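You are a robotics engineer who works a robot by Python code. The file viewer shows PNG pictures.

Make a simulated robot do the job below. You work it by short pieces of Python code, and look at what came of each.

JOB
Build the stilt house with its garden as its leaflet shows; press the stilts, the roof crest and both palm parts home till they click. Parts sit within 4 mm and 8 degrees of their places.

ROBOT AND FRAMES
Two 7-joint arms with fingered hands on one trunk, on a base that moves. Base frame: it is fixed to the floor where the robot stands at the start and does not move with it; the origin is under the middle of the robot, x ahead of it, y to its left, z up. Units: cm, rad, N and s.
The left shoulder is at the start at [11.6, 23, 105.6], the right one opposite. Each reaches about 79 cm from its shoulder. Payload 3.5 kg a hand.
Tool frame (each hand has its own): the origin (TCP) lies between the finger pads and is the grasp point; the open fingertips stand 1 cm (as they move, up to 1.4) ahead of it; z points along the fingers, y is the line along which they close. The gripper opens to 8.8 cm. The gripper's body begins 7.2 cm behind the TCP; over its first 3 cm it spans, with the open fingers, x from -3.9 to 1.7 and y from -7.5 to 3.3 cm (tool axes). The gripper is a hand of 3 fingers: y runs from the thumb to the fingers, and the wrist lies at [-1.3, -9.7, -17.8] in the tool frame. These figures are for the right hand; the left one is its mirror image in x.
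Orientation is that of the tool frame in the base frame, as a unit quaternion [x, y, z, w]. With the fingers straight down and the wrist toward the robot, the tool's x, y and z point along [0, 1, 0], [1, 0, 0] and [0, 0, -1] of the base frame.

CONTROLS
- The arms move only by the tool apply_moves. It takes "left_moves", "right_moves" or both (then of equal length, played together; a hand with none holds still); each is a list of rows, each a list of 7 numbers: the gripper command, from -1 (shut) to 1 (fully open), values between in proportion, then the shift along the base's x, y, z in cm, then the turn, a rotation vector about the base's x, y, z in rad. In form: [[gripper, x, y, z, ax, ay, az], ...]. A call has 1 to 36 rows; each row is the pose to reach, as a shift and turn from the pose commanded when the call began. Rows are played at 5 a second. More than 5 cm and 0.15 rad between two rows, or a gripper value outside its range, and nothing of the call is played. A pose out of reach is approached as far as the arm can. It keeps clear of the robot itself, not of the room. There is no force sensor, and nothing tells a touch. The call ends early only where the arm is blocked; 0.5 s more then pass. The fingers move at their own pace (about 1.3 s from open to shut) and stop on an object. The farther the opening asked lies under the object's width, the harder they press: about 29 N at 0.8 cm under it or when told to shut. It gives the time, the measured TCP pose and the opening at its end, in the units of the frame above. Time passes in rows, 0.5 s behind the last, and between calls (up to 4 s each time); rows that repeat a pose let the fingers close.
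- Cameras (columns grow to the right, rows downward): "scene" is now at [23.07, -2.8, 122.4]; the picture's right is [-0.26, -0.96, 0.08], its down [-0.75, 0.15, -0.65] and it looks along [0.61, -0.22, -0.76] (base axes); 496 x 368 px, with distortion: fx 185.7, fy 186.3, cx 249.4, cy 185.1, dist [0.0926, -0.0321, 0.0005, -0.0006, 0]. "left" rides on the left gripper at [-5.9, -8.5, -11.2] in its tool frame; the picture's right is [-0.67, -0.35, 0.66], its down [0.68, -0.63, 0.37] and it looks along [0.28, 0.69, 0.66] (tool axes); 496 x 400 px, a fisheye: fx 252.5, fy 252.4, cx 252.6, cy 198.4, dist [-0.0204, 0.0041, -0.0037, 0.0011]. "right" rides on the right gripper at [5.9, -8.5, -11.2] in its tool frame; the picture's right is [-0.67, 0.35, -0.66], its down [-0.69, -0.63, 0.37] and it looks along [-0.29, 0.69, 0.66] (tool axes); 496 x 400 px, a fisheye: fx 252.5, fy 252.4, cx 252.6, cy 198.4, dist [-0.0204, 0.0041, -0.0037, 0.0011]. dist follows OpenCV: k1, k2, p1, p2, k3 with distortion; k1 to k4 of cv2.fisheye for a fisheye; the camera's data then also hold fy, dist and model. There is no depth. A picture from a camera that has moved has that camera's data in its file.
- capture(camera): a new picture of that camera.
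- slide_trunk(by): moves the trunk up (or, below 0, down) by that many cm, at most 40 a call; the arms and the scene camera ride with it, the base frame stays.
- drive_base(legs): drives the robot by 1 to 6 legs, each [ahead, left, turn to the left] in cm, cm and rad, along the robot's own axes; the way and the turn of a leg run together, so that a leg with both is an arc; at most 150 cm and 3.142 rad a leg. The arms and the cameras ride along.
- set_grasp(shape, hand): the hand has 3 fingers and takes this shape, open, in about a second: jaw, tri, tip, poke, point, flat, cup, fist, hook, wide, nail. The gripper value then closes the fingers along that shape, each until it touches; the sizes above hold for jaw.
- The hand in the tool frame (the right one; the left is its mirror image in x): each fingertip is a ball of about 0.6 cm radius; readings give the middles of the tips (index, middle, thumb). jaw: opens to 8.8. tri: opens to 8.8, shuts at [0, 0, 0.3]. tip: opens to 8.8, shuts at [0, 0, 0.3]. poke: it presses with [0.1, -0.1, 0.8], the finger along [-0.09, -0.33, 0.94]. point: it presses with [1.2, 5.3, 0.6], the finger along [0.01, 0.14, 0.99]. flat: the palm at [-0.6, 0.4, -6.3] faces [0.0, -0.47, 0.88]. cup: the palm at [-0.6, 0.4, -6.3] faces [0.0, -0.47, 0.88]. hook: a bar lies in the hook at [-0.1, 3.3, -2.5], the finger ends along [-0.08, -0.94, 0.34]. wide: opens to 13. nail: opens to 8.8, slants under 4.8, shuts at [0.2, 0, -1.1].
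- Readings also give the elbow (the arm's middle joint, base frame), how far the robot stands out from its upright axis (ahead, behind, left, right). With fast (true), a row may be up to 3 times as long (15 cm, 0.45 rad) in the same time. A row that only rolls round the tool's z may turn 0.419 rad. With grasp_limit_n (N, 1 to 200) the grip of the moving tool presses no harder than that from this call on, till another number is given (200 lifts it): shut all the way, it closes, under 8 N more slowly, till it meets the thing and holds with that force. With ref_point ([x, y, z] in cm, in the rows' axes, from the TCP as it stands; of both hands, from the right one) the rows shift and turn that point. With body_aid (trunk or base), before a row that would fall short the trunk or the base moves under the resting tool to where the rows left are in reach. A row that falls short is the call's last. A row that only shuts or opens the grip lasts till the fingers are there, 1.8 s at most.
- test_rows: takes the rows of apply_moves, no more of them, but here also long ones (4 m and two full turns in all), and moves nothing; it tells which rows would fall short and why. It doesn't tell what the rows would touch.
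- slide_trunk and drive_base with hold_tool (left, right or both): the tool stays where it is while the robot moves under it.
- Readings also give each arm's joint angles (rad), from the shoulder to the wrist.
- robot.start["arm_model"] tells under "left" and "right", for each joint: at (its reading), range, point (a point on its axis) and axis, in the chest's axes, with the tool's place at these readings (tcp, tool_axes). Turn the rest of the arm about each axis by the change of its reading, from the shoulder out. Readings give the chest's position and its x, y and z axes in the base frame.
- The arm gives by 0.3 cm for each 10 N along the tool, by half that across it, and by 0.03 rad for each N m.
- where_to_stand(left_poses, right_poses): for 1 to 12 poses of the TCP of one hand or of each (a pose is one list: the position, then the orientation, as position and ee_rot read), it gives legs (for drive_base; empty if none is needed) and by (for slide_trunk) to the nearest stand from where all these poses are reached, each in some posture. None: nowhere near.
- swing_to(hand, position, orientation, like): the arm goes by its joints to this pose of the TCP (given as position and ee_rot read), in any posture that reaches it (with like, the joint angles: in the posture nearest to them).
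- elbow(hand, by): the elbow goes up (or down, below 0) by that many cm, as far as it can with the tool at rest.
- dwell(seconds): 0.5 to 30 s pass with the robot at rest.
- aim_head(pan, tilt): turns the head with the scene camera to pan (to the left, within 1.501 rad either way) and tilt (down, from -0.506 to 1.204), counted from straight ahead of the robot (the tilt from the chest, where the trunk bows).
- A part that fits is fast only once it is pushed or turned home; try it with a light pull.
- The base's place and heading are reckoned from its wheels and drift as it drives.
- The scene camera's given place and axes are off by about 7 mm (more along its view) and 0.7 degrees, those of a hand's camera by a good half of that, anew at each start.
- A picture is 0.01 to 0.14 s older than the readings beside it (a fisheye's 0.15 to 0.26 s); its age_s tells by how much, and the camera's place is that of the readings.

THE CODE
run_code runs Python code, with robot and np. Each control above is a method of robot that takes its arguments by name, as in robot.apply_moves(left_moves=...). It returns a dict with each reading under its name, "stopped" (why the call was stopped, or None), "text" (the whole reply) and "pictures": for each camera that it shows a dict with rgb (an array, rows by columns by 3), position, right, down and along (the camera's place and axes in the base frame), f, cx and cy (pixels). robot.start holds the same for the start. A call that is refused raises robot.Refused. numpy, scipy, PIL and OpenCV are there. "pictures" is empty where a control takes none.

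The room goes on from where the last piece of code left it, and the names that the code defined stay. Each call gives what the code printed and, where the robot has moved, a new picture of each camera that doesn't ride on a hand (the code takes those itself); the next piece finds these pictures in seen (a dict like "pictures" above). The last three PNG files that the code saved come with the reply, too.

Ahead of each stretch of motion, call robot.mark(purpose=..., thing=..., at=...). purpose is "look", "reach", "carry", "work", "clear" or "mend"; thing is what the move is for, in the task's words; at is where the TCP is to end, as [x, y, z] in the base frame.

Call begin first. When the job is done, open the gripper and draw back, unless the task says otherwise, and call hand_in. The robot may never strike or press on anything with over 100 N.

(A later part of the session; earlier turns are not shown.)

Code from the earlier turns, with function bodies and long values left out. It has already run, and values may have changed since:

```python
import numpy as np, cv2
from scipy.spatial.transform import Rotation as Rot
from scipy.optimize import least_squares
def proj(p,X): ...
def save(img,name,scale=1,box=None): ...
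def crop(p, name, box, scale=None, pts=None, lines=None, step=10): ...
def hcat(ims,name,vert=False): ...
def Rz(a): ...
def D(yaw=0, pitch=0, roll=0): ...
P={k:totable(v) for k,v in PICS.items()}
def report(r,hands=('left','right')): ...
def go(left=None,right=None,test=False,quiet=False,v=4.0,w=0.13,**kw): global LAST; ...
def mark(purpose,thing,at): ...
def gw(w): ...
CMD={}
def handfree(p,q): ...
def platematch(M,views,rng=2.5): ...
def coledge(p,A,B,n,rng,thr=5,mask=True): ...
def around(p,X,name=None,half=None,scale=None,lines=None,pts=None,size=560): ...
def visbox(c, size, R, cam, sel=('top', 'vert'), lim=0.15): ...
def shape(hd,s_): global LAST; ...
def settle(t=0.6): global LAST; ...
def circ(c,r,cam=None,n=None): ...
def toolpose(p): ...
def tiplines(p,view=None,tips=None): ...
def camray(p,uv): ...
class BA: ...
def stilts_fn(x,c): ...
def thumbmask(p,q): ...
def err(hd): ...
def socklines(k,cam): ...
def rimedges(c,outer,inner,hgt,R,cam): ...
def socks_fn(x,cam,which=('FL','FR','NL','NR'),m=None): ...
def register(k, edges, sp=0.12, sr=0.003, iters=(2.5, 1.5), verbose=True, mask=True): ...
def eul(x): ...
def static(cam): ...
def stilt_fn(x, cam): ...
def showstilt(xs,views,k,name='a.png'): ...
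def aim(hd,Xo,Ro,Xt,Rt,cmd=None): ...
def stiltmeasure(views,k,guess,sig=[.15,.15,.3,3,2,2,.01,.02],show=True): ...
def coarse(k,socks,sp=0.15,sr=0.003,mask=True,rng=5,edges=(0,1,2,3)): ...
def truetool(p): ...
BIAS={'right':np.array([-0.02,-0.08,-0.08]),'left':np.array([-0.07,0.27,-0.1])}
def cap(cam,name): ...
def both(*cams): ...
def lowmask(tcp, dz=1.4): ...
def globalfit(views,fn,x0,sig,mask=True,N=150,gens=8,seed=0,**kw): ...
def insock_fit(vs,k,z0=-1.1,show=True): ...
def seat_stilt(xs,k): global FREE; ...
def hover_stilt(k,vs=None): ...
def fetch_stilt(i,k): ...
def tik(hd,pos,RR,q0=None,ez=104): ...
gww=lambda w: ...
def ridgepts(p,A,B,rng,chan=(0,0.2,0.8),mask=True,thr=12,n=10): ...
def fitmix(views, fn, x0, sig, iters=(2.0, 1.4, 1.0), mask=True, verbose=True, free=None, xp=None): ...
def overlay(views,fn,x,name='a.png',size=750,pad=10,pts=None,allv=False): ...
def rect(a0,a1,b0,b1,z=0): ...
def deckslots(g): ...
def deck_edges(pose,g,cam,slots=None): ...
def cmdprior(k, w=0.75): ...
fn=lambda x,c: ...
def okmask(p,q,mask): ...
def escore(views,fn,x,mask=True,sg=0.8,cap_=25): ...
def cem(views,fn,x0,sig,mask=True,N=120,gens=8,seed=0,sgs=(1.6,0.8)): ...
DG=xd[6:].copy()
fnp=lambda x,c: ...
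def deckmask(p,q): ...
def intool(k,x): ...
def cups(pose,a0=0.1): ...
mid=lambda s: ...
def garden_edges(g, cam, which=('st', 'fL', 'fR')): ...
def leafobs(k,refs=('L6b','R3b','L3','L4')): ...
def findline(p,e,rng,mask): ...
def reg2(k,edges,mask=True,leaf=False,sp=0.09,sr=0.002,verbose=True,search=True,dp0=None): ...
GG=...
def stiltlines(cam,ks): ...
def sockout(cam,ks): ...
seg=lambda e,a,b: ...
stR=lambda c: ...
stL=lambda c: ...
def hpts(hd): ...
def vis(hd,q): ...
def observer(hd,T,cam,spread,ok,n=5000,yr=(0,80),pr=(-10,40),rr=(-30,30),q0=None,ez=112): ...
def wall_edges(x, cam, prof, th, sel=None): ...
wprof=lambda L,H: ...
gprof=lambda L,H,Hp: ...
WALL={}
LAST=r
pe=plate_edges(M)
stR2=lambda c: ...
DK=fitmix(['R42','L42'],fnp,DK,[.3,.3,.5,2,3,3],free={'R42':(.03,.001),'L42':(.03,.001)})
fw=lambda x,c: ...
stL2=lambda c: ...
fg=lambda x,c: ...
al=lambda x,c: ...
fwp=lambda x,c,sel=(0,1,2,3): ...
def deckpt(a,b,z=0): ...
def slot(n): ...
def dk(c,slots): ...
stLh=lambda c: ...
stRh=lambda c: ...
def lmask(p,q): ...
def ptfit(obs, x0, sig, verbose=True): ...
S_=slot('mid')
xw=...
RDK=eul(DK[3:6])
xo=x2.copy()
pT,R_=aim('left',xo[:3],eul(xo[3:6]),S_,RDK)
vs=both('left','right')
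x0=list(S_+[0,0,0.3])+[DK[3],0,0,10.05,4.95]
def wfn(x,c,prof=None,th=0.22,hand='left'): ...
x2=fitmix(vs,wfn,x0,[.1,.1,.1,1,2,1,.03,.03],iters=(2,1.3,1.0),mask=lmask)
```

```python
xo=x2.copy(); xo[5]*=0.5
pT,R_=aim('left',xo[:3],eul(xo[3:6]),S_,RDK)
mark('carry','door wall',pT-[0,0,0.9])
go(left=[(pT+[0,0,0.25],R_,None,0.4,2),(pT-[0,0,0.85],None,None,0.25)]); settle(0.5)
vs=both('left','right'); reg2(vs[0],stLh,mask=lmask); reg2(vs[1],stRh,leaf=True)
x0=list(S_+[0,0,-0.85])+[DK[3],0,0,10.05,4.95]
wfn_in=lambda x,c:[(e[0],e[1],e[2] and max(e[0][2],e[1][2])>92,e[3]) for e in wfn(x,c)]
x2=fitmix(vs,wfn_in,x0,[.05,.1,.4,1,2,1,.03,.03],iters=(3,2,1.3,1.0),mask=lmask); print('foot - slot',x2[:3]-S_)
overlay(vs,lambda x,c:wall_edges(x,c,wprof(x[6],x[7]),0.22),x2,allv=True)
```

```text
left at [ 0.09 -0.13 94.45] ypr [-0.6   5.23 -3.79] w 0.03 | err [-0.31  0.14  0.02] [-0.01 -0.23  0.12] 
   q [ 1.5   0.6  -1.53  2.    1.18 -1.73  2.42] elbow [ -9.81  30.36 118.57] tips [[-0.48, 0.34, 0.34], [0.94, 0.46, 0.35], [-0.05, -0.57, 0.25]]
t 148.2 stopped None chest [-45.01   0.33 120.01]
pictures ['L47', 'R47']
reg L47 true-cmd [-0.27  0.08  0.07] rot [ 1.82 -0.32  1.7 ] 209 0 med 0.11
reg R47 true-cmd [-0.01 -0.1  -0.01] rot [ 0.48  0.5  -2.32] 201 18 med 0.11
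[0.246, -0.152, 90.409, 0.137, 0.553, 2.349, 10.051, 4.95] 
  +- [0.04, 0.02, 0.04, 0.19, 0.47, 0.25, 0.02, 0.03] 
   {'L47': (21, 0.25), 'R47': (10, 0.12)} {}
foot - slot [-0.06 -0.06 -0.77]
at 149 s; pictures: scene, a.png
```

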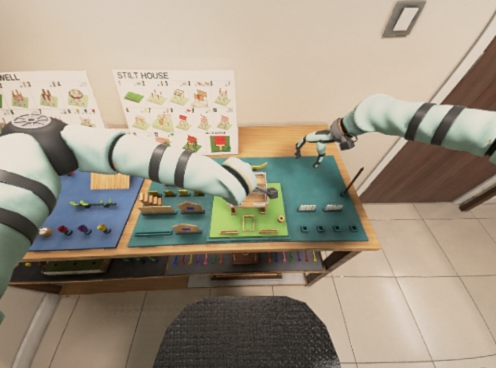

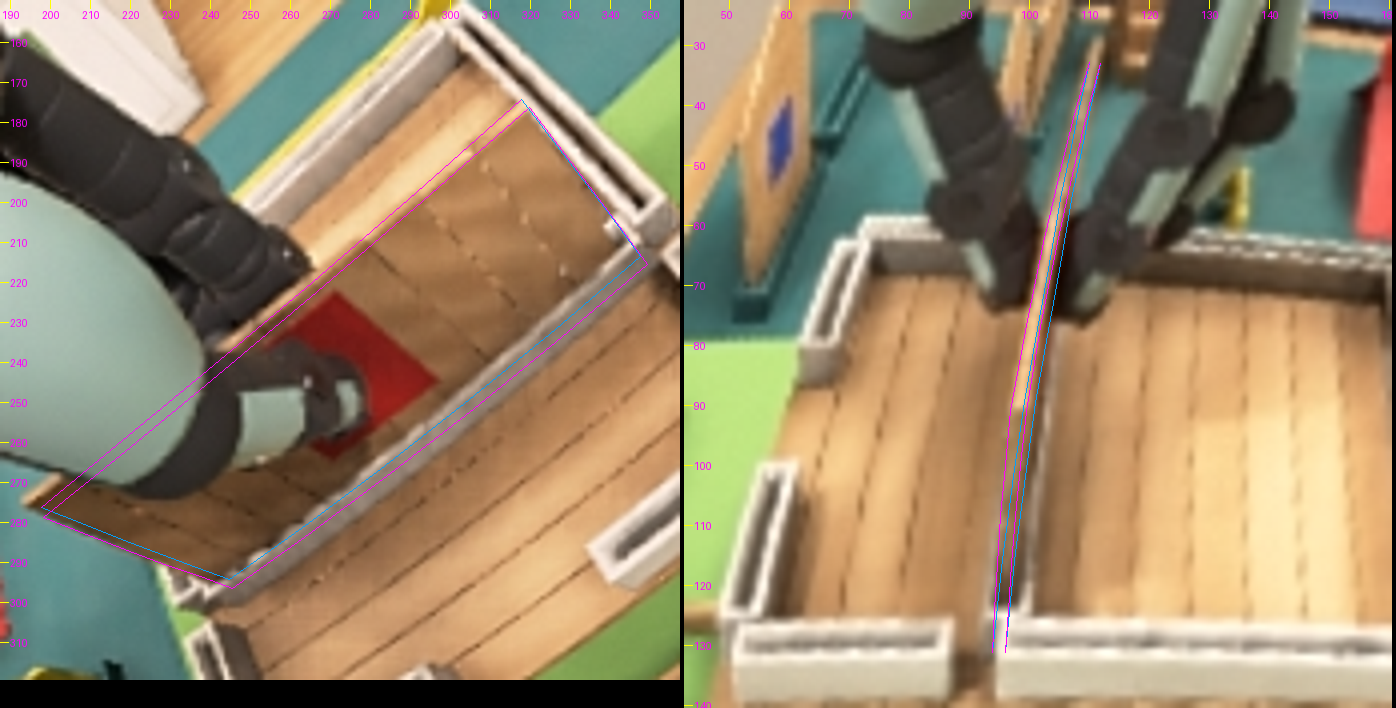

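```python
hcat([crop(P['L47'],None,(188,262,258,312),10),crop(P['L47'],None,(300,162,365,222),10)],'a.png')
hcat([crop(P['L46'],None,(188,262,258,312),10),crop(P['L46'],None,(300,162,365,222),10)],'b.png')
```

```text
at 149 s; pictures: a.png, b.png
```

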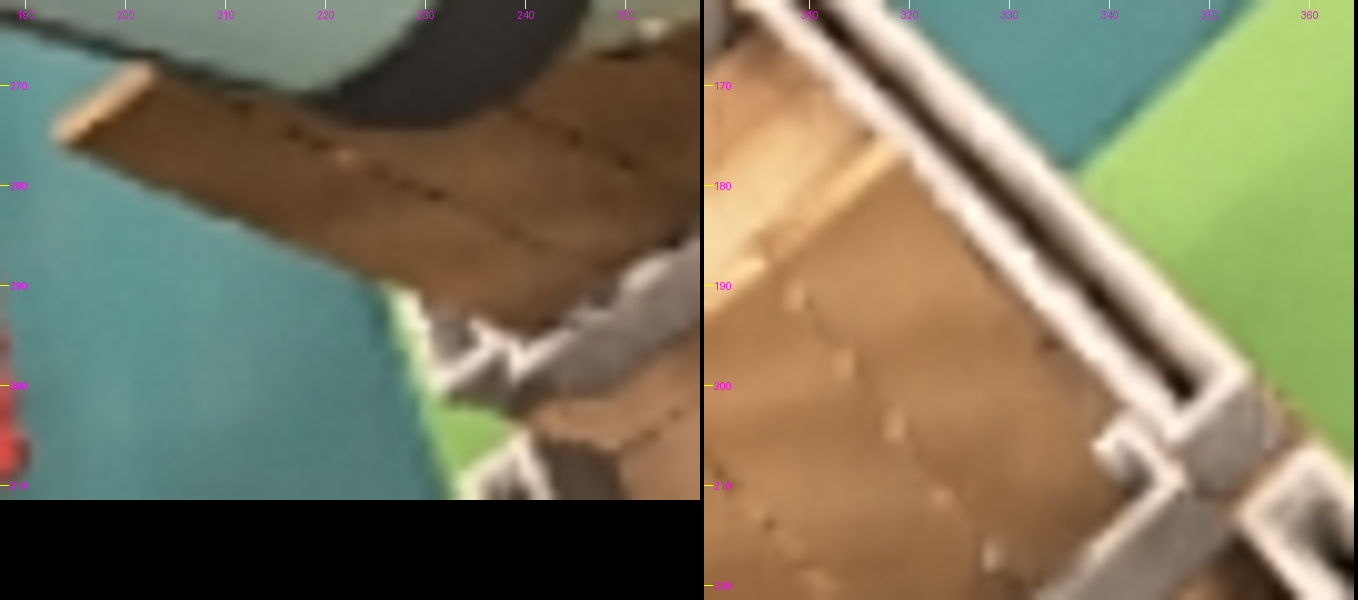

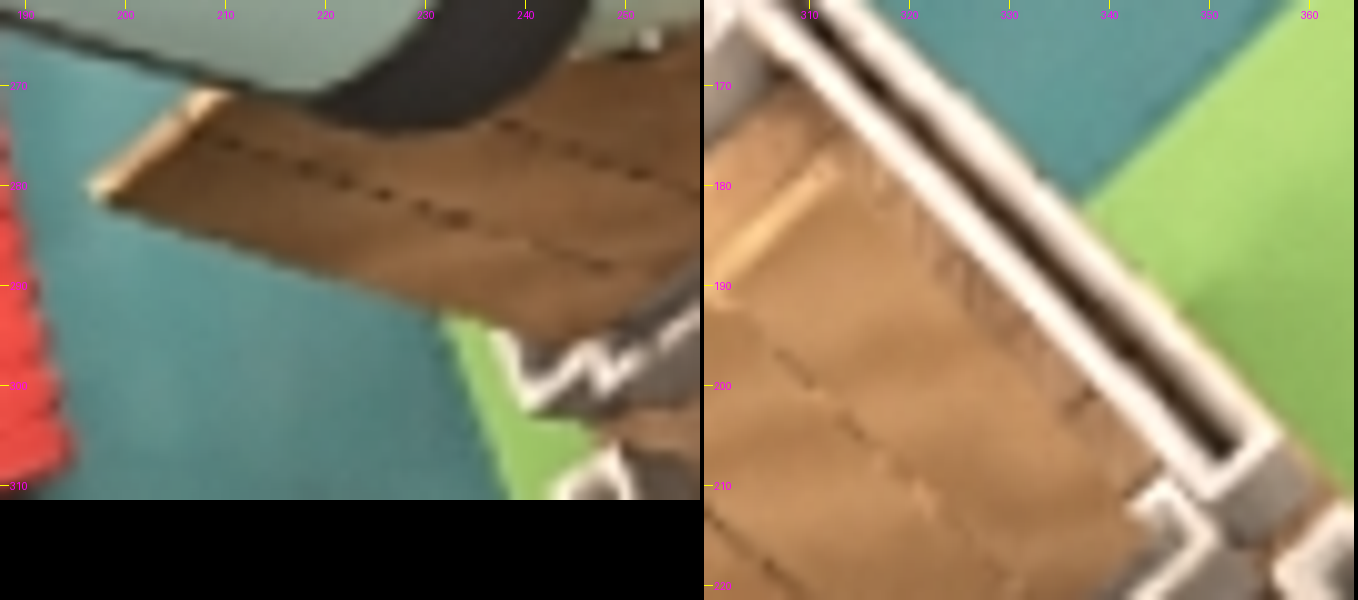

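```python
xa=ptfit([('R46',lambda x:(0,-x[6]/2,x[7]),(100.0,76.3)),('R46',lambda x:(0,x[6]/2,x[7]),(112.3,23.5)),
 ('L46',lambda x:(0,-x[6]/2,x[7]),(312.2,178.3)),('L46',lambda x:(0,x[6]/2,x[7]),(197.2,280.8)),('L46',lambda x:(-.11,-x[6]/2,0),(344.3,216.3)),('L46',lambda x:(-.11,x[6]/2,0),(245.5,296.0))],list(S_+[0,0,.3])+[0.3,1,0,9.88,4.9],[.5,.5,.5,3,5,3,.2,.2])
xb=ptfit([('R47',lambda x:(0,-x[6]/2,x[7]),(97.8,90.5)),('R47',lambda x:(0,x[6]/2,x[7]),(111.5,28.5)),
 ('L47',lambda x:(0,-x[6]/2,x[7]),(319,175.8)),('L47',lambda x:(0,x[6]/2,x[7]),(193.8,275)),('L47',lambda x:(-.11,x[6]/2,0),(241,295.3)),('L47',lambda x:(-.11,-x[6]/2,x[8]),(343,211.3))],list(S_+[0,0,-.5])+[0.3,1,3,xa[6],xa[7],0.9],[.5,.5,.5,3,5,5,.02,.02,.3])
for x in(xa,xb):
    print([RDK.T@(x[:3]+eul(x[3:6])@np.array([0,s_*x[6]/2,0])-S_) for s_ in(1,-1)])
hcat([crop(P['L47'],None,b_,10,lines=[np.array(e[:2]) for e in wall_edges(xb,P['L47'],wprof(xb[6],xb[7]),0.22)]+[(np.array(e[:2]),(0,255,255)) for e in dk(P['L47'],['mid'])]) for b_ in((188,262,258,312),(300,162,365,222))],'a.png')
```

```text
pt [0.295, 0.002, 91.475, 0.623, -0.446, 1.413, 9.881, 5.051] [[-0.1, -0.0], [-0.1, 0.2], [0.0, 0.3], [-0.2, -0.3], [-0.0, -0.3], [0.1, 0.3]]
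pt [0.3, 0.008, 90.632, 0.103, -0.91, 5.244, 9.888, 5.05, 0.912] [[-0.3, -0.1], [-0.4, 0.7], [-0.0, -0.3], [-0.2, -0.3], [0.0, 0.1], [-0.4, 0.3]]
[array([-0.04,  5.04,  0.42]), array([ 0.01, -4.84,  0.18])]
[array([ 0.01,  5.03, -0.09]), array([-0.02, -4.82, -0.99])]
at 149 s; pictures: a.png
```

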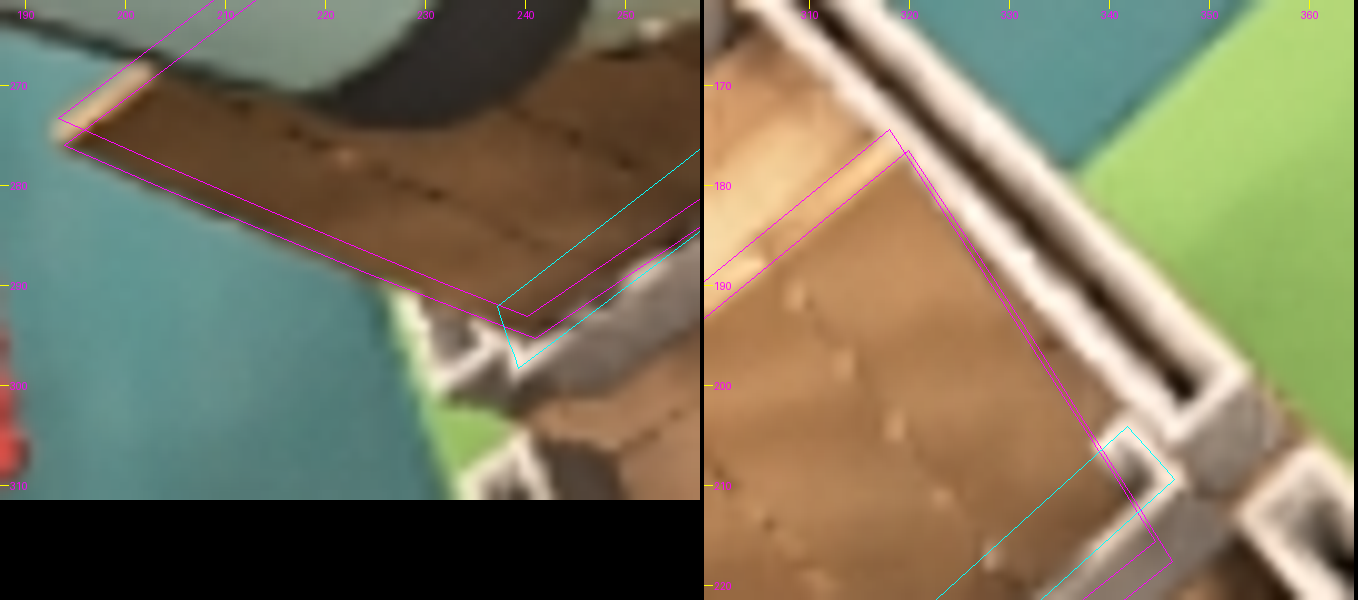

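```python
WD=[0.22,9.88,5.05]
mark('mend','door wall',CMD['left'][0]+[0,0.3,-0.4])
p0=CMD['left'][0].copy()
pT,R_=aim('left',xb[:3],eul(xb[3:6]),S_+RDK@np.array([0,-0.04,-0.95]),RDK)
go(left=[(p0+[0,-0.2,0.08],None,None,0.2,2),(pT,R_,None,0.2,4)]); settle(0.5)
vs=both('left','right'); reg2(vs[0],stLh,mask=lmask); reg2(vs[1],stRh,leaf=True)
xt=np.array(list(S_+[0,0,-0.95])+[DK[3],0,0,9.88,5.05])
overlay(vs,lambda x,c:wall_edges(x,c,wprof(x[6],x[7]),0.22),xt,allv=True)
```

```text
left at [ 0.28  0.16 94.14] ypr [-0.36  4.03 -9.02] w 0.03 | err [-0.2   0.23  0.11] [ 0.02  0.04 -0.24] 
   q [ 1.45  0.65 -1.5   2.03  1.1  -1.63  2.39] elbow [-10.42  32.12 117.98] tips [[-0.48, 0.34, 0.34], [0.94, 0.46, 0.35], [-0.05, -0.57, 0.25]]
t 150.2 stopped None chest [-44.98   0.37 120.  ]
pictures ['L48', 'R48']
reg L48 true-cmd [-0.24  0.11  0.08] rot [ 2.34 -0.28 -0.19] 206 0 med 0.17
reg R48 true-cmd [-0.01 -0.12 -0.02] rot [ 0.6   0.28 -2.37] 202 18 med 0.11
at 151 s; pictures: scene, a.png
```

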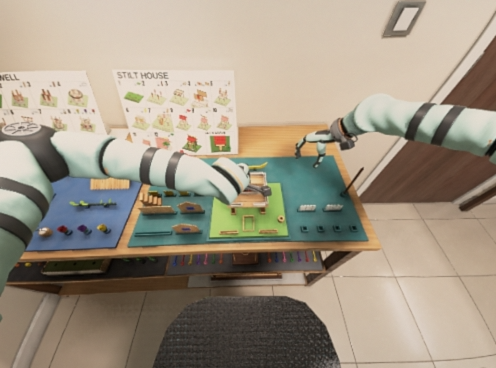

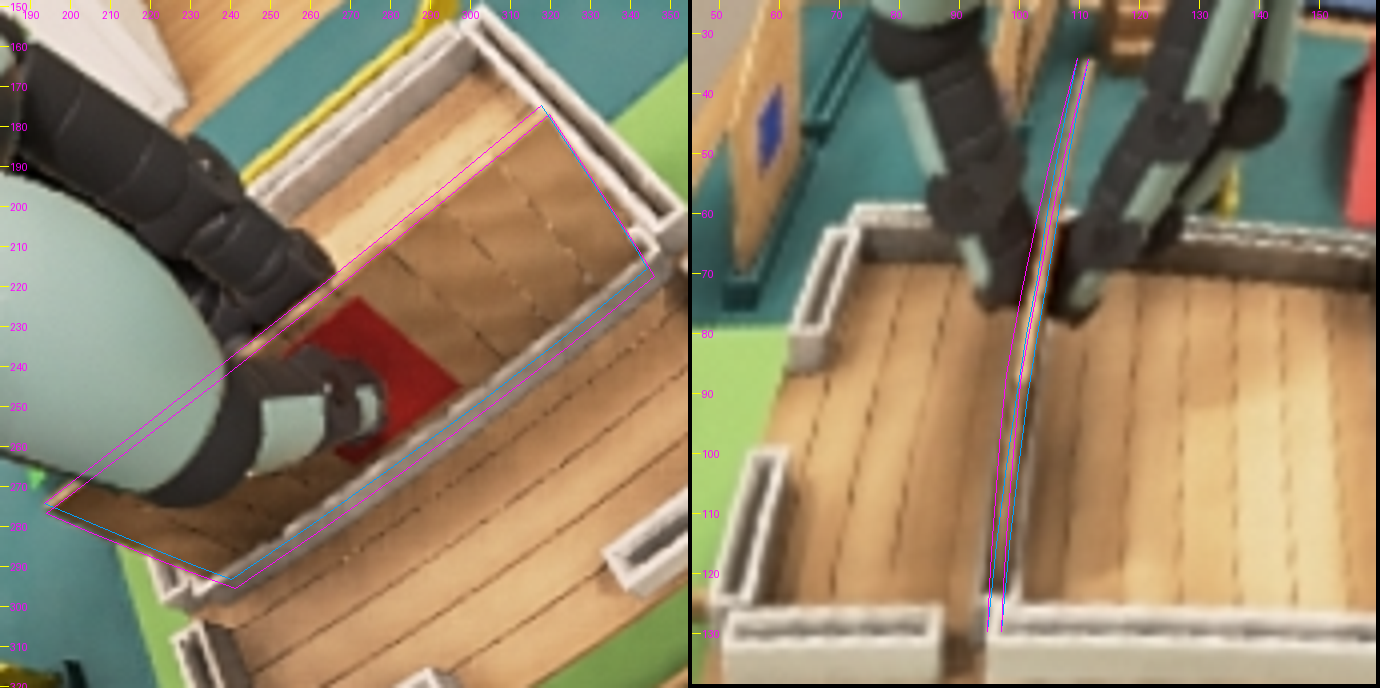

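```python
ZM=82.5
x=WALL['back'].copy(); x[4:7]=[9.88,5.05,0.22]
WALL['back']=fitmix(['L43','L5','L6b','L42','L0','L44'],fw,x,[.3,.3,2,2,.02,.05,.02],mask=lmask)
x=WALL['back']; top=np.array([x[0],x[1],ZM])+eul([x[2],x[3],0])@np.array([0,0,4.0]); print(top)
p0=CMD['left'][0].copy()
mark('clear','door wall',p0+[0,0,3])
go(left=[(None,None,gw(1.8))],quiet=True)
G=np.array([top[0]+0.05,top[1]-0.15,86.6])-BIAS['left']; RG=D(0.2,2,-3)
mark('reach','back wall',G)
go(left=[(p0+[0,0,2.6],None,None,1.3),(p0+[0,3,3.5],None,None,3),(G+[0,-2,7.5],RG,None,4.5),(G+[0,0,2.5],None,None,2.8),(G,None,None,1.2)],quiet=True)
mark('work','back wall',G)
go(left=[(None,None,-1)],grasp_limit_n=8)
cap('left','L48g')
T=slot('back')+[0.15,0,4.15+0.9]-np.array([-0.25,0.08,0]); p0=CMD['left'][0].copy()
W=[(p0+[0,0,1.6],None,None,0.8),(p0+[0,0,6.5],None,None,2.5),(p0+[2,-3,10],None,None,3.2),(T+[0,9,2.0],D(-0.3,4,-4),None,3.5),(T+[0,1,1.0],None,None,3),(T,None,None,0.8)]
mark('carry','back wall',T); go(left=W,quiet=True); settle(); report(LAST,['left'])
vs=both('left','right')
stLh=lambda c:dk(c,['gR','pR','fL','fR'])+garden_edges(GG,c,('fR',))+[seg(pe[1],0,1)]
reg2(vs[0],stLh,mask=lmask); reg2(vs[1],lambda c:stR2(c)+dk(c,['gR','pR','fL','fR']),leaf=True)
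crop(P[vs[0]],'a.png',(185,155,375,320),6); crop(P[vs[1]],'b.png',(135,15,200,140),8)
```

```text
[-2.019, 29.06, 0.185, -2.52, 9.878, 5.015, 0.218] 
  +- [0.03, 0.02, 0.1, 0.31, 0.02, 0.01, 0.01] 
   {'L43': (8, 0.2), 'L5': (28, 0.15), 'L6b': (22, 0.15), 'L42': (24, 0.27), 'L0': (21, 0.22), 'L44': (10, 0.16)} {}
[-2.19 29.06 86.5 ]
left at [-1.91 28.86 86.81] ypr [ 0.01  2.   -3.13] w 0.0 | err [0.07 0.18 0.11] [-0.13  0.   -0.2 ] 
   q [ 1.06  1.43 -1.55  2.19  0.62 -0.96  1.89] elbow [-25.96  51.2  119.95] tips [[-0.48, 0.24, 0.39], [0.93, 0.37, 0.23], [0.04, -0.76, 0.26]]
t 157.3 stopped None chest [-45.14   0.58 119.97]
left at [ 8.05  0.22 96.19] ypr [-0.3   4.05 -4.22] w 0.0 | err [-0.06  0.35 -0.03] [-0.22 -0.05 -0.01] 
   q [ 1.56  0.61 -1.51  1.74  1.2  -1.47  2.11] elbow [ -9.6   30.08 120.51] tips [[-0.52, 0.38, 0.25], [0.93, 0.37, 0.23], [-0.08, -0.64, 0.23]]
t 162.3 stopped None chest [-45.03   0.4  119.88]
pictures ['L49', 'R49']
reg L49 true-cmd [-0.15  0.3  -0.12] rot [-0.2  -0.05  1.03] 80 0 med 0.19
reg R49 true-cmd [ 0.01 -0.07 -0.  ] rot [ 0.18  0.49 -2.23] 181 16 med 0.10
at 162 s; pictures: scene, a.png, b.png
```

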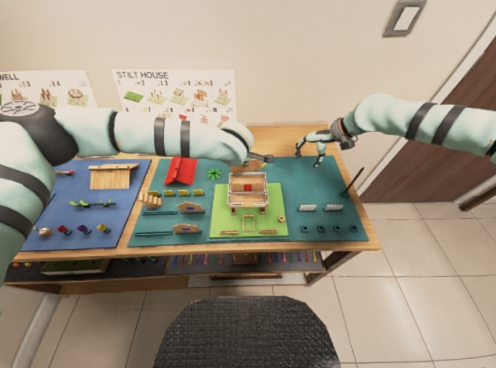

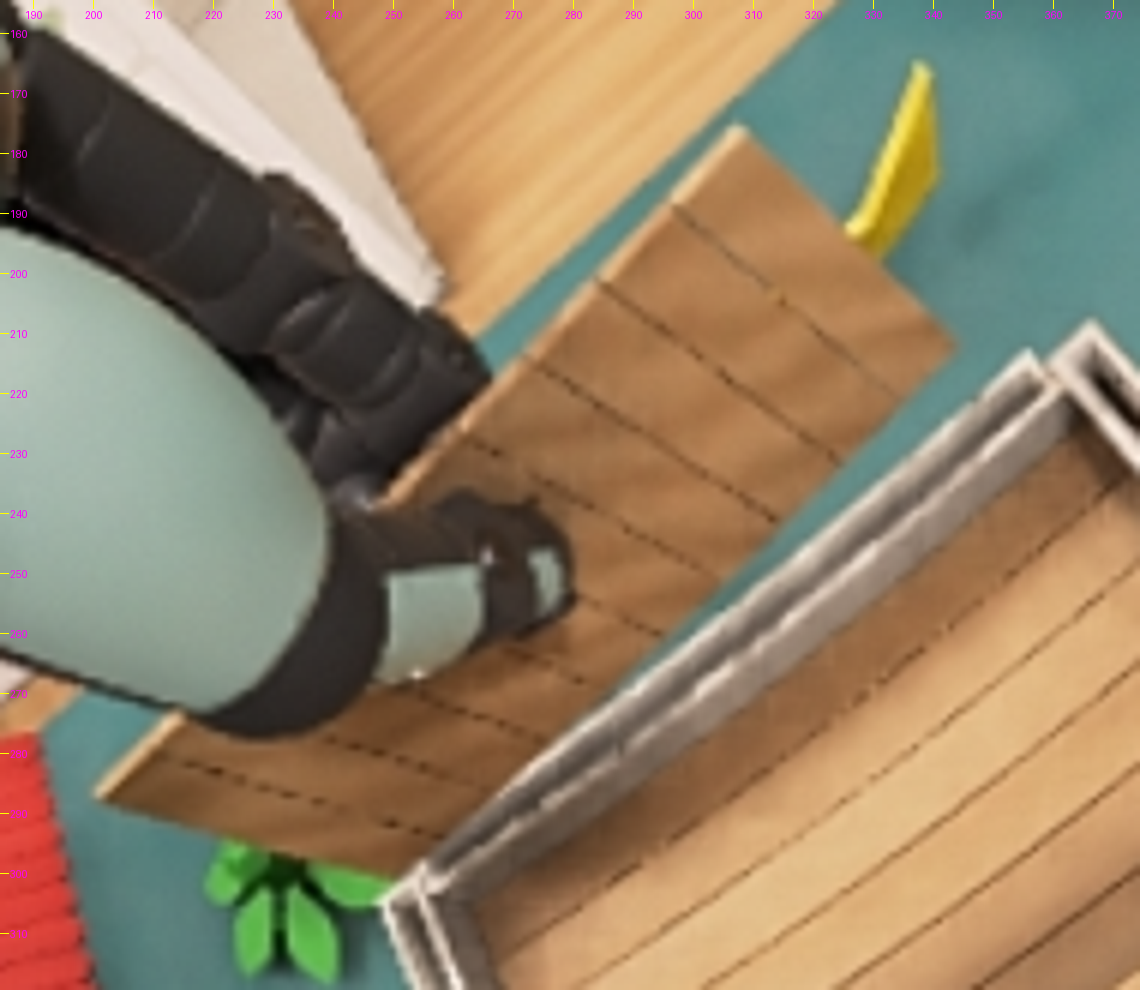

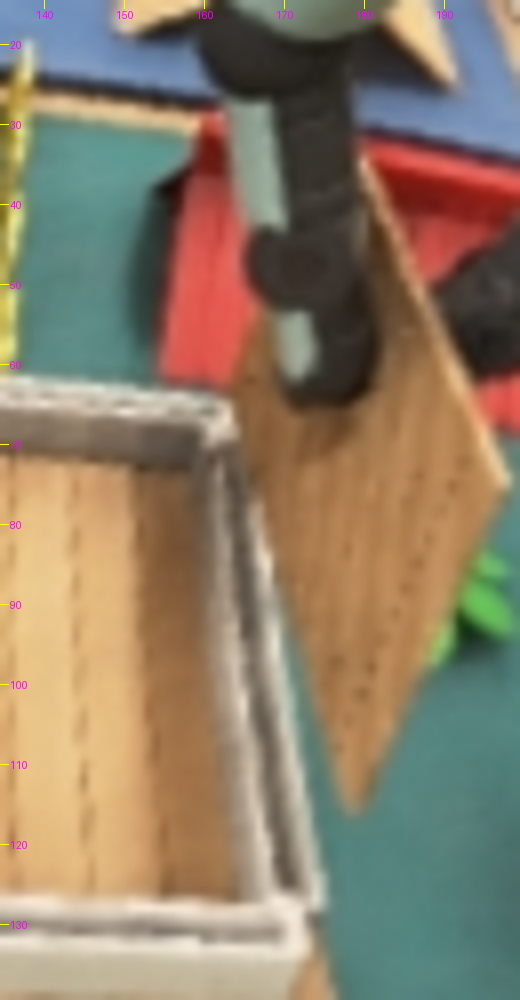

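```python
stLb=lambda c:dk(c,['gR','pR','fL','fR','gL','pL'])+[e for i,e in enumerate(dk(c,['back'])) if i!=1]
reg2('L49',stLb,mask=lmask)
S_=slot('back'); L_,H_=WD[1:]
xw=ptfit([('R49',(0,-L_/2,H_),(197.8,74.8)),('R49',(0,-L_/2,0),(179,116.3)),('L49',(0,-L_/2,H_),(307.7,176.2)),('L49',(0,L_/2,H_),(201,287)),('L49',(-.11,-L_/2,0),(344.3,212.2)),('L49',(-.11,L_/2,0),(252.5,301.7))],list(S_+[0,0,1])+[0.3,0,0],[.5,.5,.5,3,5,3])
fwp=lambda x,c,sel=(0,1,2,3):wall_edges(x,c,wprof(WD[1],WD[2]),WD[0],sel)
x2=fitmix(['L49','R49'],lambda x,c:fwp(x,c,(0,1,2,3) if c['cam']=='left' else (2,3)),xw,[.05,.05,.05,.5,1,.5],iters=(1.2,1.0),mask=lmask)
def ends(x,S_,L=None,R=None):
    R=RDK if R is None else R; L=L or WD[1]
    print('ends',[R.T@(x[:3]+eul(x[3:6])@np.array([0,s_*L/2,0])-S_) for s_ in(1,-1)],'tilt',x[4])
ends(xw,S_); ends(x2,S_)
xo=(xw+x2)/2; pT,R_=aim('left',xo[:3],eul(xo[3:6]),S_,RDK)
mark('carry','back wall',pT+[0,0,0.35])
go(left=[(pT+[0,0,0.35],R_,None,0.4,3)]); settle(0.5)
vs=both('left','right'); stLb=lambda c:dk(c,['gR','pR','fL','fR','gL','pL'])+[e for i,e in enumerate(dk(c,['back'])) if i==3]
stRb=lambda c:stR2(c)+dk(c,['gR','pR','fL','fR'])
reg2(vs[0],stLb,mask=lmask); reg2(vs[1],stRb,leaf=True)
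def carry_inhand(x,k0,k1):
    p0,R0_=truetool(P[k0]); p1,R1=truetool(P[k1]); dR=R1@R0_.T
    return np.concatenate([p1+dR@(x[:3]-p0),Rot.from_matrix(dR@eul(x[3:6])).as_euler('ZYX',degrees=True),x[6:]])
xp=carry_inhand(xo,'L49',vs[0]); ends(xp,S_)
x2=fitmix(vs,lambda x,c:fwp(x,c,(0,1,2,3) if c['cam']=='left' else (2,3)),xp,[.05,.05,.05,.5,1,.5],iters=(1.4,1.0),mask=lmask); ends(x2,S_)
overlay(vs,fwp,x2,allv=True)
```

```text
reg L49 true-cmd [-0.15  0.31 -0.07] rot [1.51 0.01 1.63] 115 0 med 0.19
pt [7.918, 0.221, 91.943, 4.716, 1.25, -2.166] [[-0.3, -0.1], [-0.1, 0.7], [-0.4, -0.4], [0.1, 0.3], [0.2, 0.2], [-0.4, -0.2]]
[7.902, 0.218, 92.02, 4.65, 0.871, -1.677] 
  +- [0.01, 0.01, 0.02, 0.11, 0.18, 0.15] 
   {'L49': (42, 0.2), 'R49': (31, 0.27)} {}
ends [array([-0.18,  5.19,  0.59]), array([ 0.59, -4.65,  0.97])] tilt 1.2504236489591678
ends [array([-0.18,  5.19,  0.71]), array([ 0.56, -4.65,  1.  ])] tilt 0.8713978235975264
left at [ 7.62 -0.32 95.6 ] ypr [-4.91  4.99 -2.04] w 0.0 | err [-0.2   0.24 -0.14] [-0.09 -0.17 -0.09] 
   q [ 1.56  0.6  -1.52  1.74  1.16 -1.45  2.05] elbow [ -9.25  29.99 120.2 ] tips [[-0.52, 0.38, 0.25], [0.93, 0.37, 0.23], [-0.08, -0.64, 0.23]]
t 163.4 stopped None chest [-45.03   0.39 119.88]
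pictures ['L50', 'R50']
reg L50 true-cmd [-0.23  0.2  -0.06] rot [1.16 0.38 1.39] 109 0 med 0.19
reg R50 true-cmd [ 0.01 -0.07 -0.  ] rot [ 0.    0.5  -2.32] 181 17 med 0.11
ends [array([-0.08,  4.83,  0.36]), array([-0.11, -5.05,  0.35])] tilt -0.03907907413238839
[7.584, -0.169, 91.51, 0.181, 0.58, 0.178] 
  +- [0.01, 0.01, 0.02, 0.11, 0.16, 0.15] 
   {'L50': (40, 0.18), 'R50': (32, 0.2)} {}
ends [array([-0.12,  4.82,  0.36]), array([-0.14, -5.06,  0.33])] tilt 0.5795961144181384
at 164 s; pictures: scene, a.png
```

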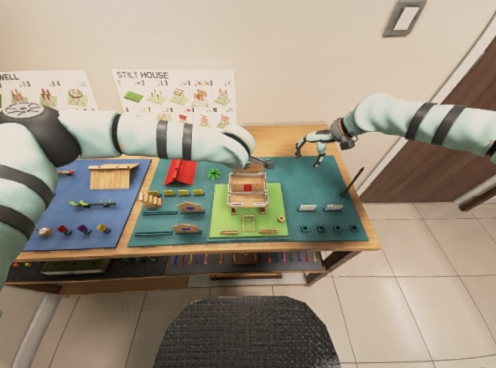

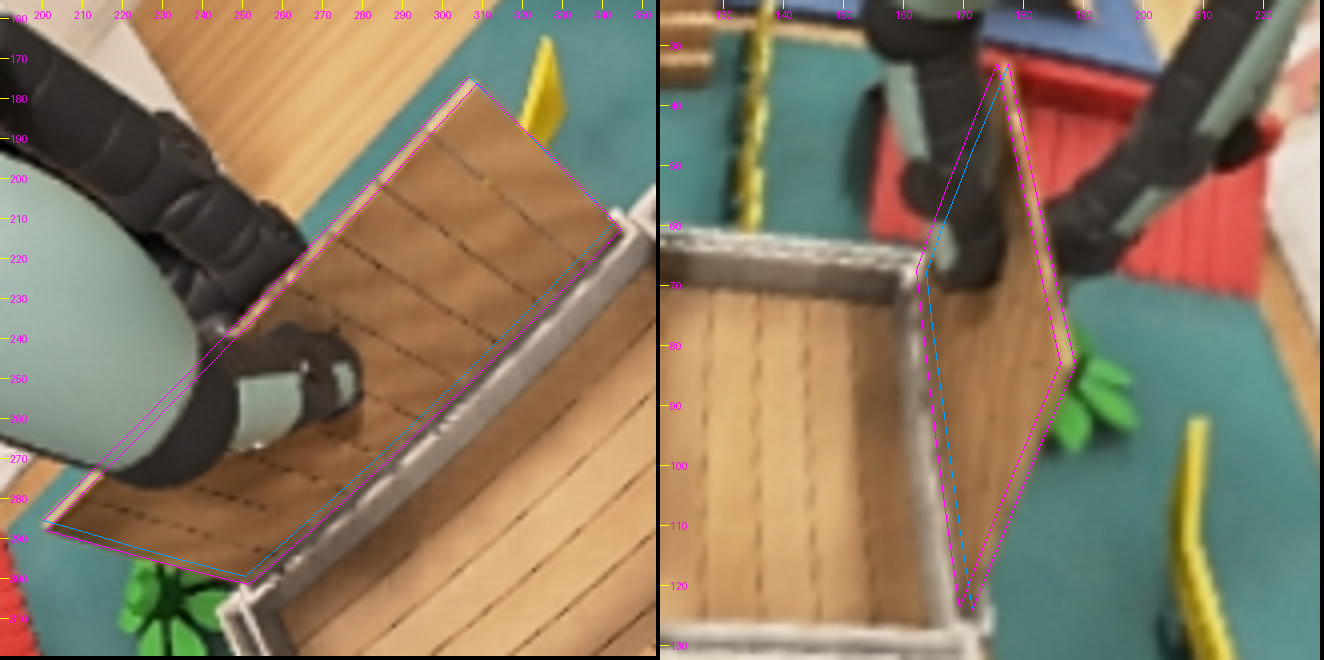

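```python
def measure_wall(xprev,kprev,stl,str_,fn,sig=[.05,.05,.05,.5,1,.5],hand='left',iters=(1.4,1.0),mask=None):
    mask=mask or lmask
    vs=both('left','right'); reg2(vs[0],stl,mask=mask,verbose=False); reg2(vs[1],str_,leaf=True,verbose=False)
    k=vs[0] if hand=='left' else vs[1]
    print('true-cmd',truetool(P[k])[0]-CMD[hand][0])
    xp=carry_inhand(xprev,kprev,k)
    x=fitmix(vs,fn,xp,sig,iters=iters,mask=mask,verbose=False)
    return x,xp,vs
fb=lambda x,c:fwp(x,c,(0,1,2,3) if c['cam']=='left' else (2,3))
xo=(xp+2*x2)/3; kp=vs[0]
pT,R_=aim('left',xo[:3],eul(xo[3:6]),S_,RDK)
go(left=[(pT+[0,0,0.18],R_,None,0.4,2)],quiet=True); settle(0.5)
x2,xp,vs=measure_wall(xo,kp,stLb,stRb,fb); ends(xp,S_); ends(x2,S_)
xo=(xp+2*x2)/3; kp=vs[0]; off=(xo[:3]-S_)[:2]
if abs(off).max()<0.08:
    pT=CMD['left'][0]-[0.6*off[0],0.6*off[1],xo[2]-S_[2]]
    go(left=[(pT+[0,0,0.05],None,None,0.2),(pT-[0,0,0.95],None,None,0.25)],quiet=True); settle(0.5)
    x2,xp,vs=measure_wall(xo,kp,stLb,stRb,lambda x,c:fwp(x,c,(1,2,3) if c['cam']=='left' else (2,3)),sig=[.05,.1,.3,1,2,3],iters=(2.5,1.5,1)); ends(xp,S_); ends(x2,S_)
overlay(vs,fwp,x2,allv=True)
```

```text
pictures ['L51', 'R51']
true-cmd [-0.28  0.18 -0.06]
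ends [array([-0.07,  4.93,  0.19]), array([-0.09, -4.95,  0.17])] tilt 0.4588656201266389
ends [array([-0.06,  4.94,  0.21]), array([-0.09, -4.94,  0.17])] tilt 0.2678587753690656
pictures ['L52', 'R52']
true-cmd [-0.25  0.15  0.02]
ends [array([ 0.02,  4.9 , -0.86]), array([ 0.  , -4.98, -0.88])] tilt 0.2389186888367157
ends [array([-0.03,  4.87, -0.97]), array([-0.03, -5.01, -0.83])] tilt 0.8918965369890238
at 167 s; pictures: scene, a.png
```

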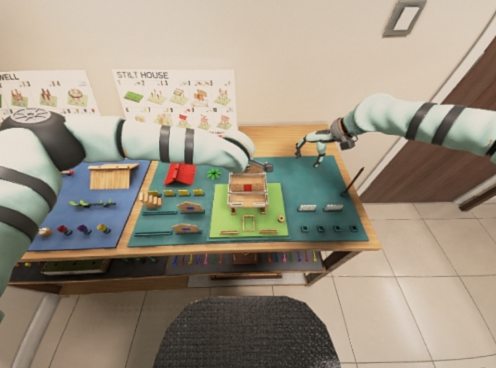

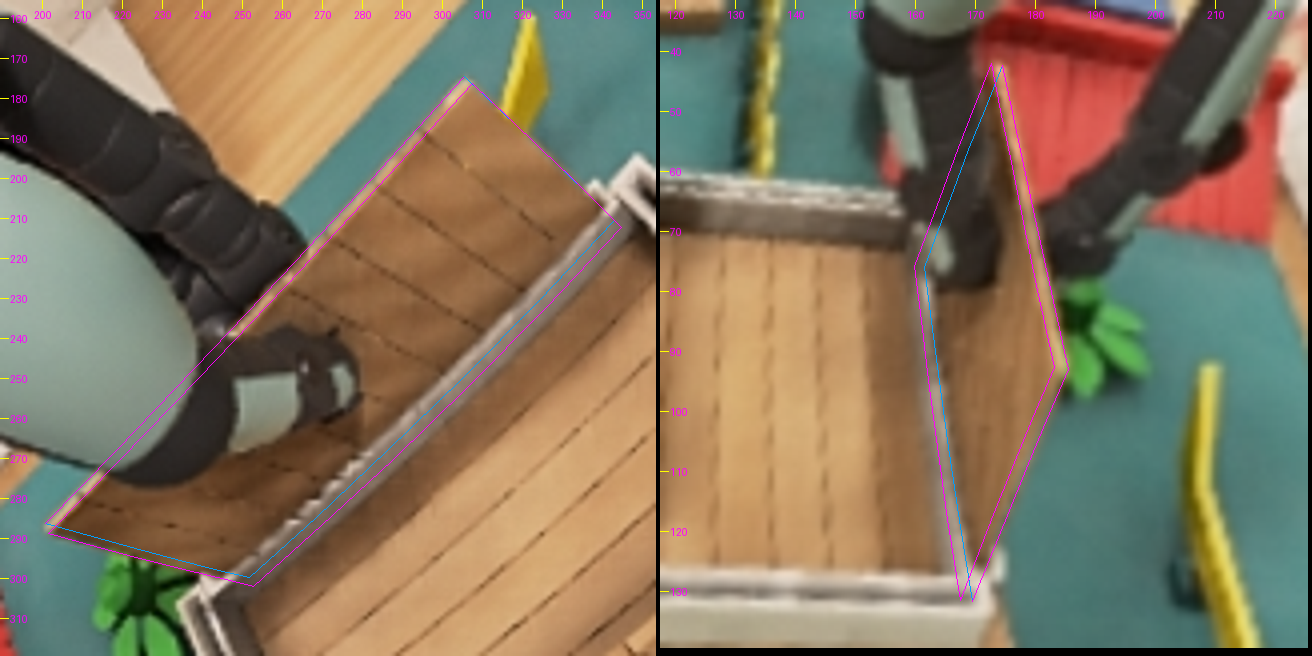

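```python
x=WALL['g2'].copy(); x[5]+=0.2; x[7]+=0.2
vv=['L43','L44','L6b','L42','L5','L0']
fg=lambda x,c:wall_edges([x[0],x[1],ZM,x[2],x[3],0],c,gprof(x[4],x[5],x[7]),x[6],(1,2,3,4))
WALL['g2']=fitmix(vv,fg,x,[.3,.3,2,2,.3,.3,.02,.3],mask=lmask,iters=(1.5,1.2,1))
x=WALL['g2'].copy(); x[0]=-9.2
x=cem(vv,fg,x,[.15,.15,.5,2,0,0,0,0],N=100,mask=lmask); WALL['g1']=fitmix(vv,fg,x,[.3,.3,2,2,.03,.03,.02,.03],mask=lmask,iters=(1.5,1.2,1))
al=lambda x,c:fg(WALL['g1'],c)+fg(WALL['g2'],c)
overlay(['L43','L42'],al,None,allv=True)
```

```text
[-1.919, 18.318, 0.552, -2.269, 7.025, 5.458, 0.208, 7.794] 
  +- [0.02, 0.01, 0.09, 0.14, 0.02, 0.01, 0.01, 0.01] 
   {'L43': (49, 0.23), 'L44': (49, 0.25), 'L6b': (51, 0.15), 'L42': (27, 0.28), 'L5': (38, 0.13), 'L0': (37, 0.51)} {}
[-8.814, 18.223, 0.355, -4.668, 7.062, 5.439, 0.197, 7.837] 
  +- [0.02, 0.01, 0.11, 0.17, 0.01, 0.01, 0.01, 0.01] 
   {'L43': (50, 0.15), 'L44': (67, 0.19), 'L6b': (25, 0.4), 'L42': (19, 0.4), 'L0': (30, 0.35)} {}
at 167 s; pictures: a.png
```

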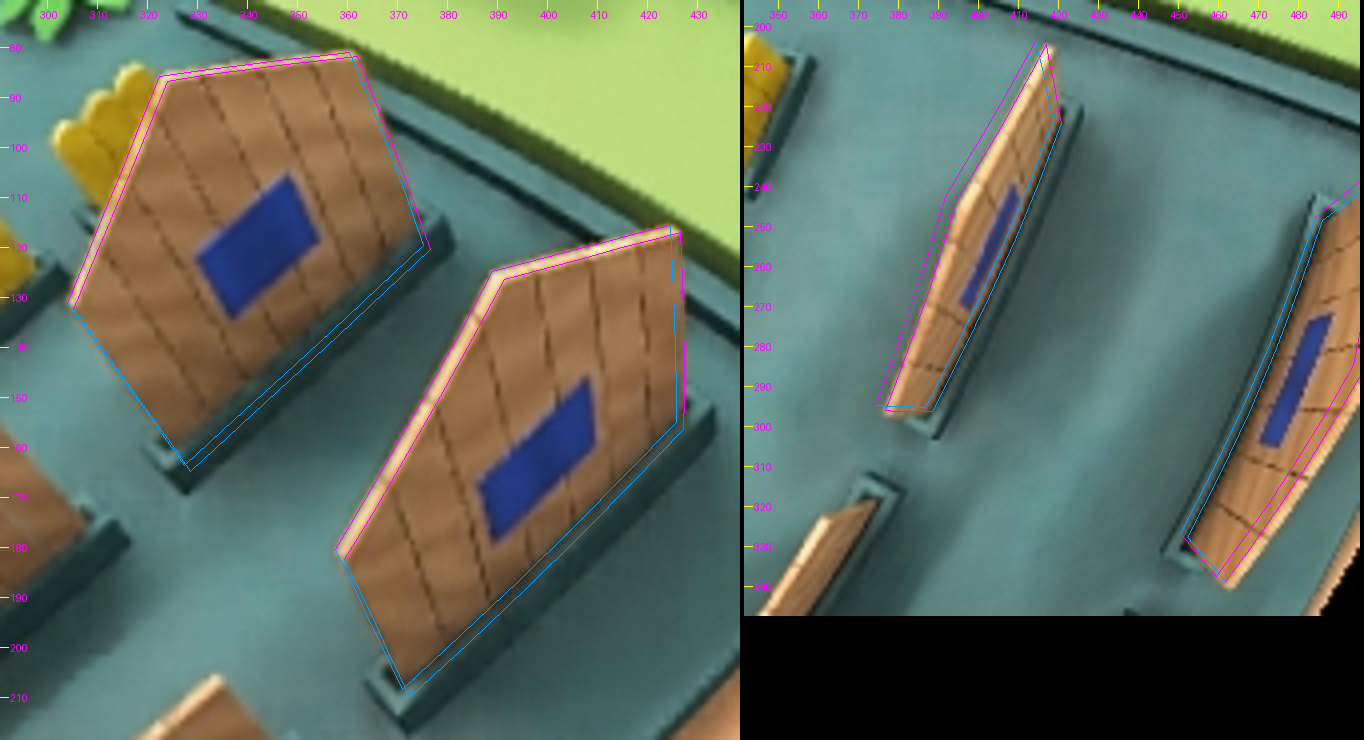

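```python
vv=['L43','L44','L42']
for n in('g2','g1'):
    x=WALL[n].copy(); x[3]=-4.5
    x=cem(vv,fg,x,[.1,.1,.5,2,0.05,0.1,0,0.1],N=150,mask=lmask); WALL[n]=x=fitmix(vv,fg,x,[.3,.3,2,2,.1,.2,.02,.2],mask=lmask,iters=(1.5,1.2,1))
    print('pinch point',np.array([x[0],x[1],ZM])+eul([x[2],x[3],0])@np.array([0,0,6.2]))
overlay(['L43','L42'],al,None,allv=True)
```

```text
[-1.925, 18.389, 0.379, -4.282, 6.998, 5.593, 0.195, 7.982] 
  +- [0.03, 0.01, 0.12, 0.23, 0.03, 0.02, 0.01, 0.01] 
   {'L43': (48, 0.26), 'L44': (48, 0.15), 'L42': (50, 0.1)} {}
pinch point [-2.39 18.39 88.68]
[-8.946, 18.337, 0.511, -4.811, 6.978, 5.643, 0.189, 8.028] 
  +- [0.02, 0.01, 0.12, 0.18, 0.02, 0.01, 0.01, 0.01] 
   {'L43': (48, 0.19), 'L44': (65, 0.2), 'L42': (26, 0.1)} {}
pinch point [-9.47 18.33 88.68]
at 167 s; pictures: a.png
```

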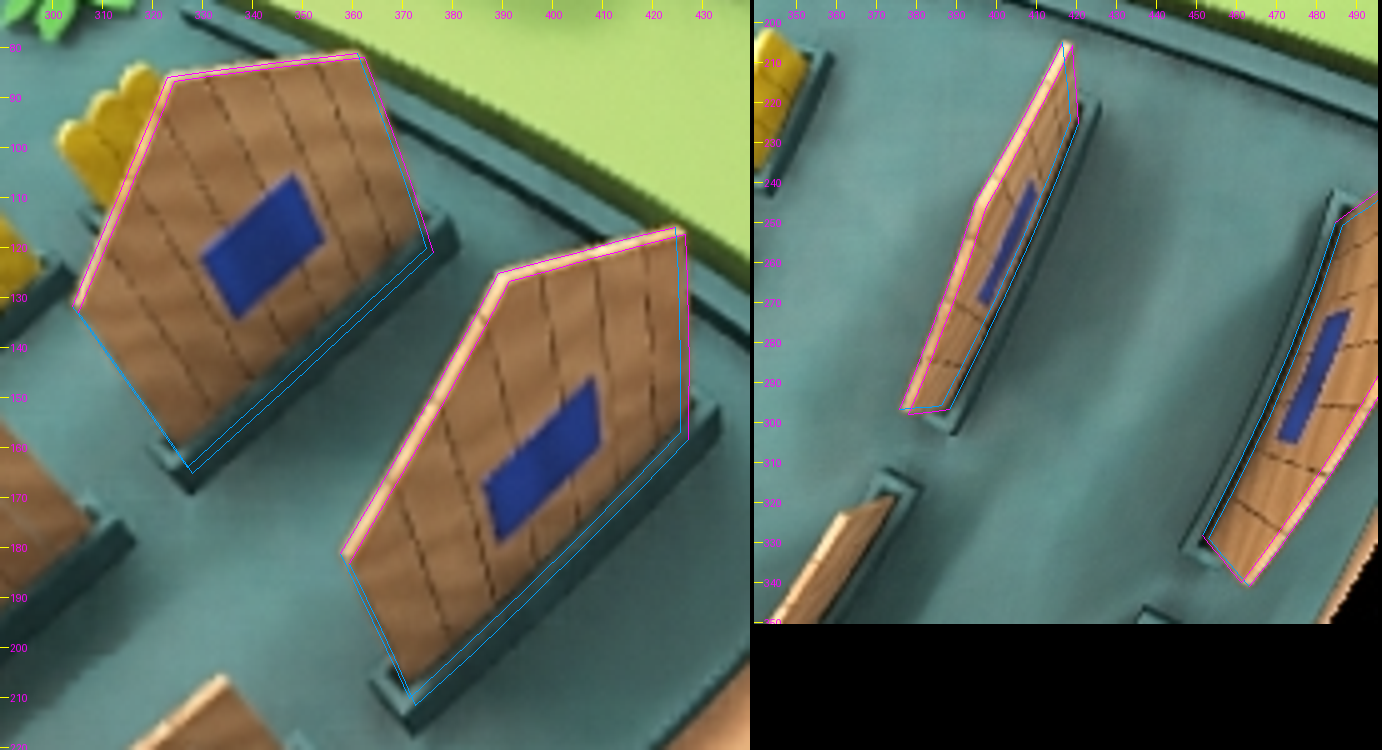

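```python
GD=[0.2,7.0,5.6,8.0]
def gable_pick(n):
    x=WALL[n]; pp=np.array([x[0],x[1],ZM])+eul([x[2],x[3],0])@np.array([0,0,6.2])
    return np.array([pp[0]+0.2,pp[1]-0.12,88.95])-BIAS['left']
p0=CMD['left'][0].copy()
mark('clear','back wall',p0+[0,0,3])
go(left=[(None,None,gw(1.8))],quiet=True)
G=gable_pick('g2'); RG=D(0.3,4,-2)
mark('reach','gable wall',G)
go(left=[(p0+[0,0,2.6],None,None,1.3),(p0+[-0.5,3,3.8],None,None,3),(G+[1,-3,8],RG,gw(2.2),4.5),(G+[0,0,3.5],None,None,2.8),(G,None,None,1.4)],quiet=True)
mark('work','gable wall',G)
go(left=[(None,None,-1)],grasp_limit_n=8)
S_=slot('gL'); RS=RDK@Rz(-np.pi/2)
T=S_+[0,0.7,6.45+1.0]-BIAS['left']; p0=CMD['left'][0].copy()
W=[(p0+[0,0,1.6],None,None,0.8),(p0+[0.3,0,5.5],D(-12,4,-2),None,2.5),(p0+[2.5,-3,10],D(-55,4,-2),None,3.2),(T+[0,2,0.8],D(-89.7,4.5,-2),None,3.5),(T,None,None,1.1)]
go(left=W,test=True)
mark('carry','gable wall',T); go(left=W,quiet=True); settle(); report(LAST,['left'])
vs=both('left','right'); save(P[vs[0]]['rgb'],'l0.png',2); crop(P[vs[1]],'r0.png',(30,0,215,150))
```

```text
left at [-1.92 18.28 89.  ] ypr [ 0.28  4.   -2.29] w 0.02 | err [ 0.09  0.24 -0.05] [-0.29  0.   -0.04] 
   q [ 1.25  1.15 -1.62  2.27  0.79 -1.41  2.2 ] elbow [-18.12  46.02 118.14] tips [[-0.37, 0.2, 0.25], [0.9, 0.31, 0.31], [-0.01, -0.81, 0.16]]
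t 173.4 stopped None chest [-44.85   0.39 119.78]
17 rows: every row is in reach
left fingertips at the last pose, as now bent (base frame): [[71.3, -20.4, 98.4], [72.6, -20.4, 98.4], [71.6, -19.4, 98.4]]
left at [ 3.96  6.14 98.69] ypr [-89.67   4.8   -2.15] w 0.02 | err [-0.19  0.03 -0.03] [-0.3   0.15  0.02] 
   q [ 1.52  0.92 -1.49  1.58  2.47 -0.93 -0.65] elbow [-12.85  38.62 122.4 ] tips [[-0.37, 0.2, 0.25], [0.9, 0.31, 0.31], [0.04, -0.76, 0.19]]
t 178.0 stopped None chest [-45.08   0.36 120.03]
pictures ['L53', 'R53']
at 178 s; pictures: scene, l0.png, r0.png
```

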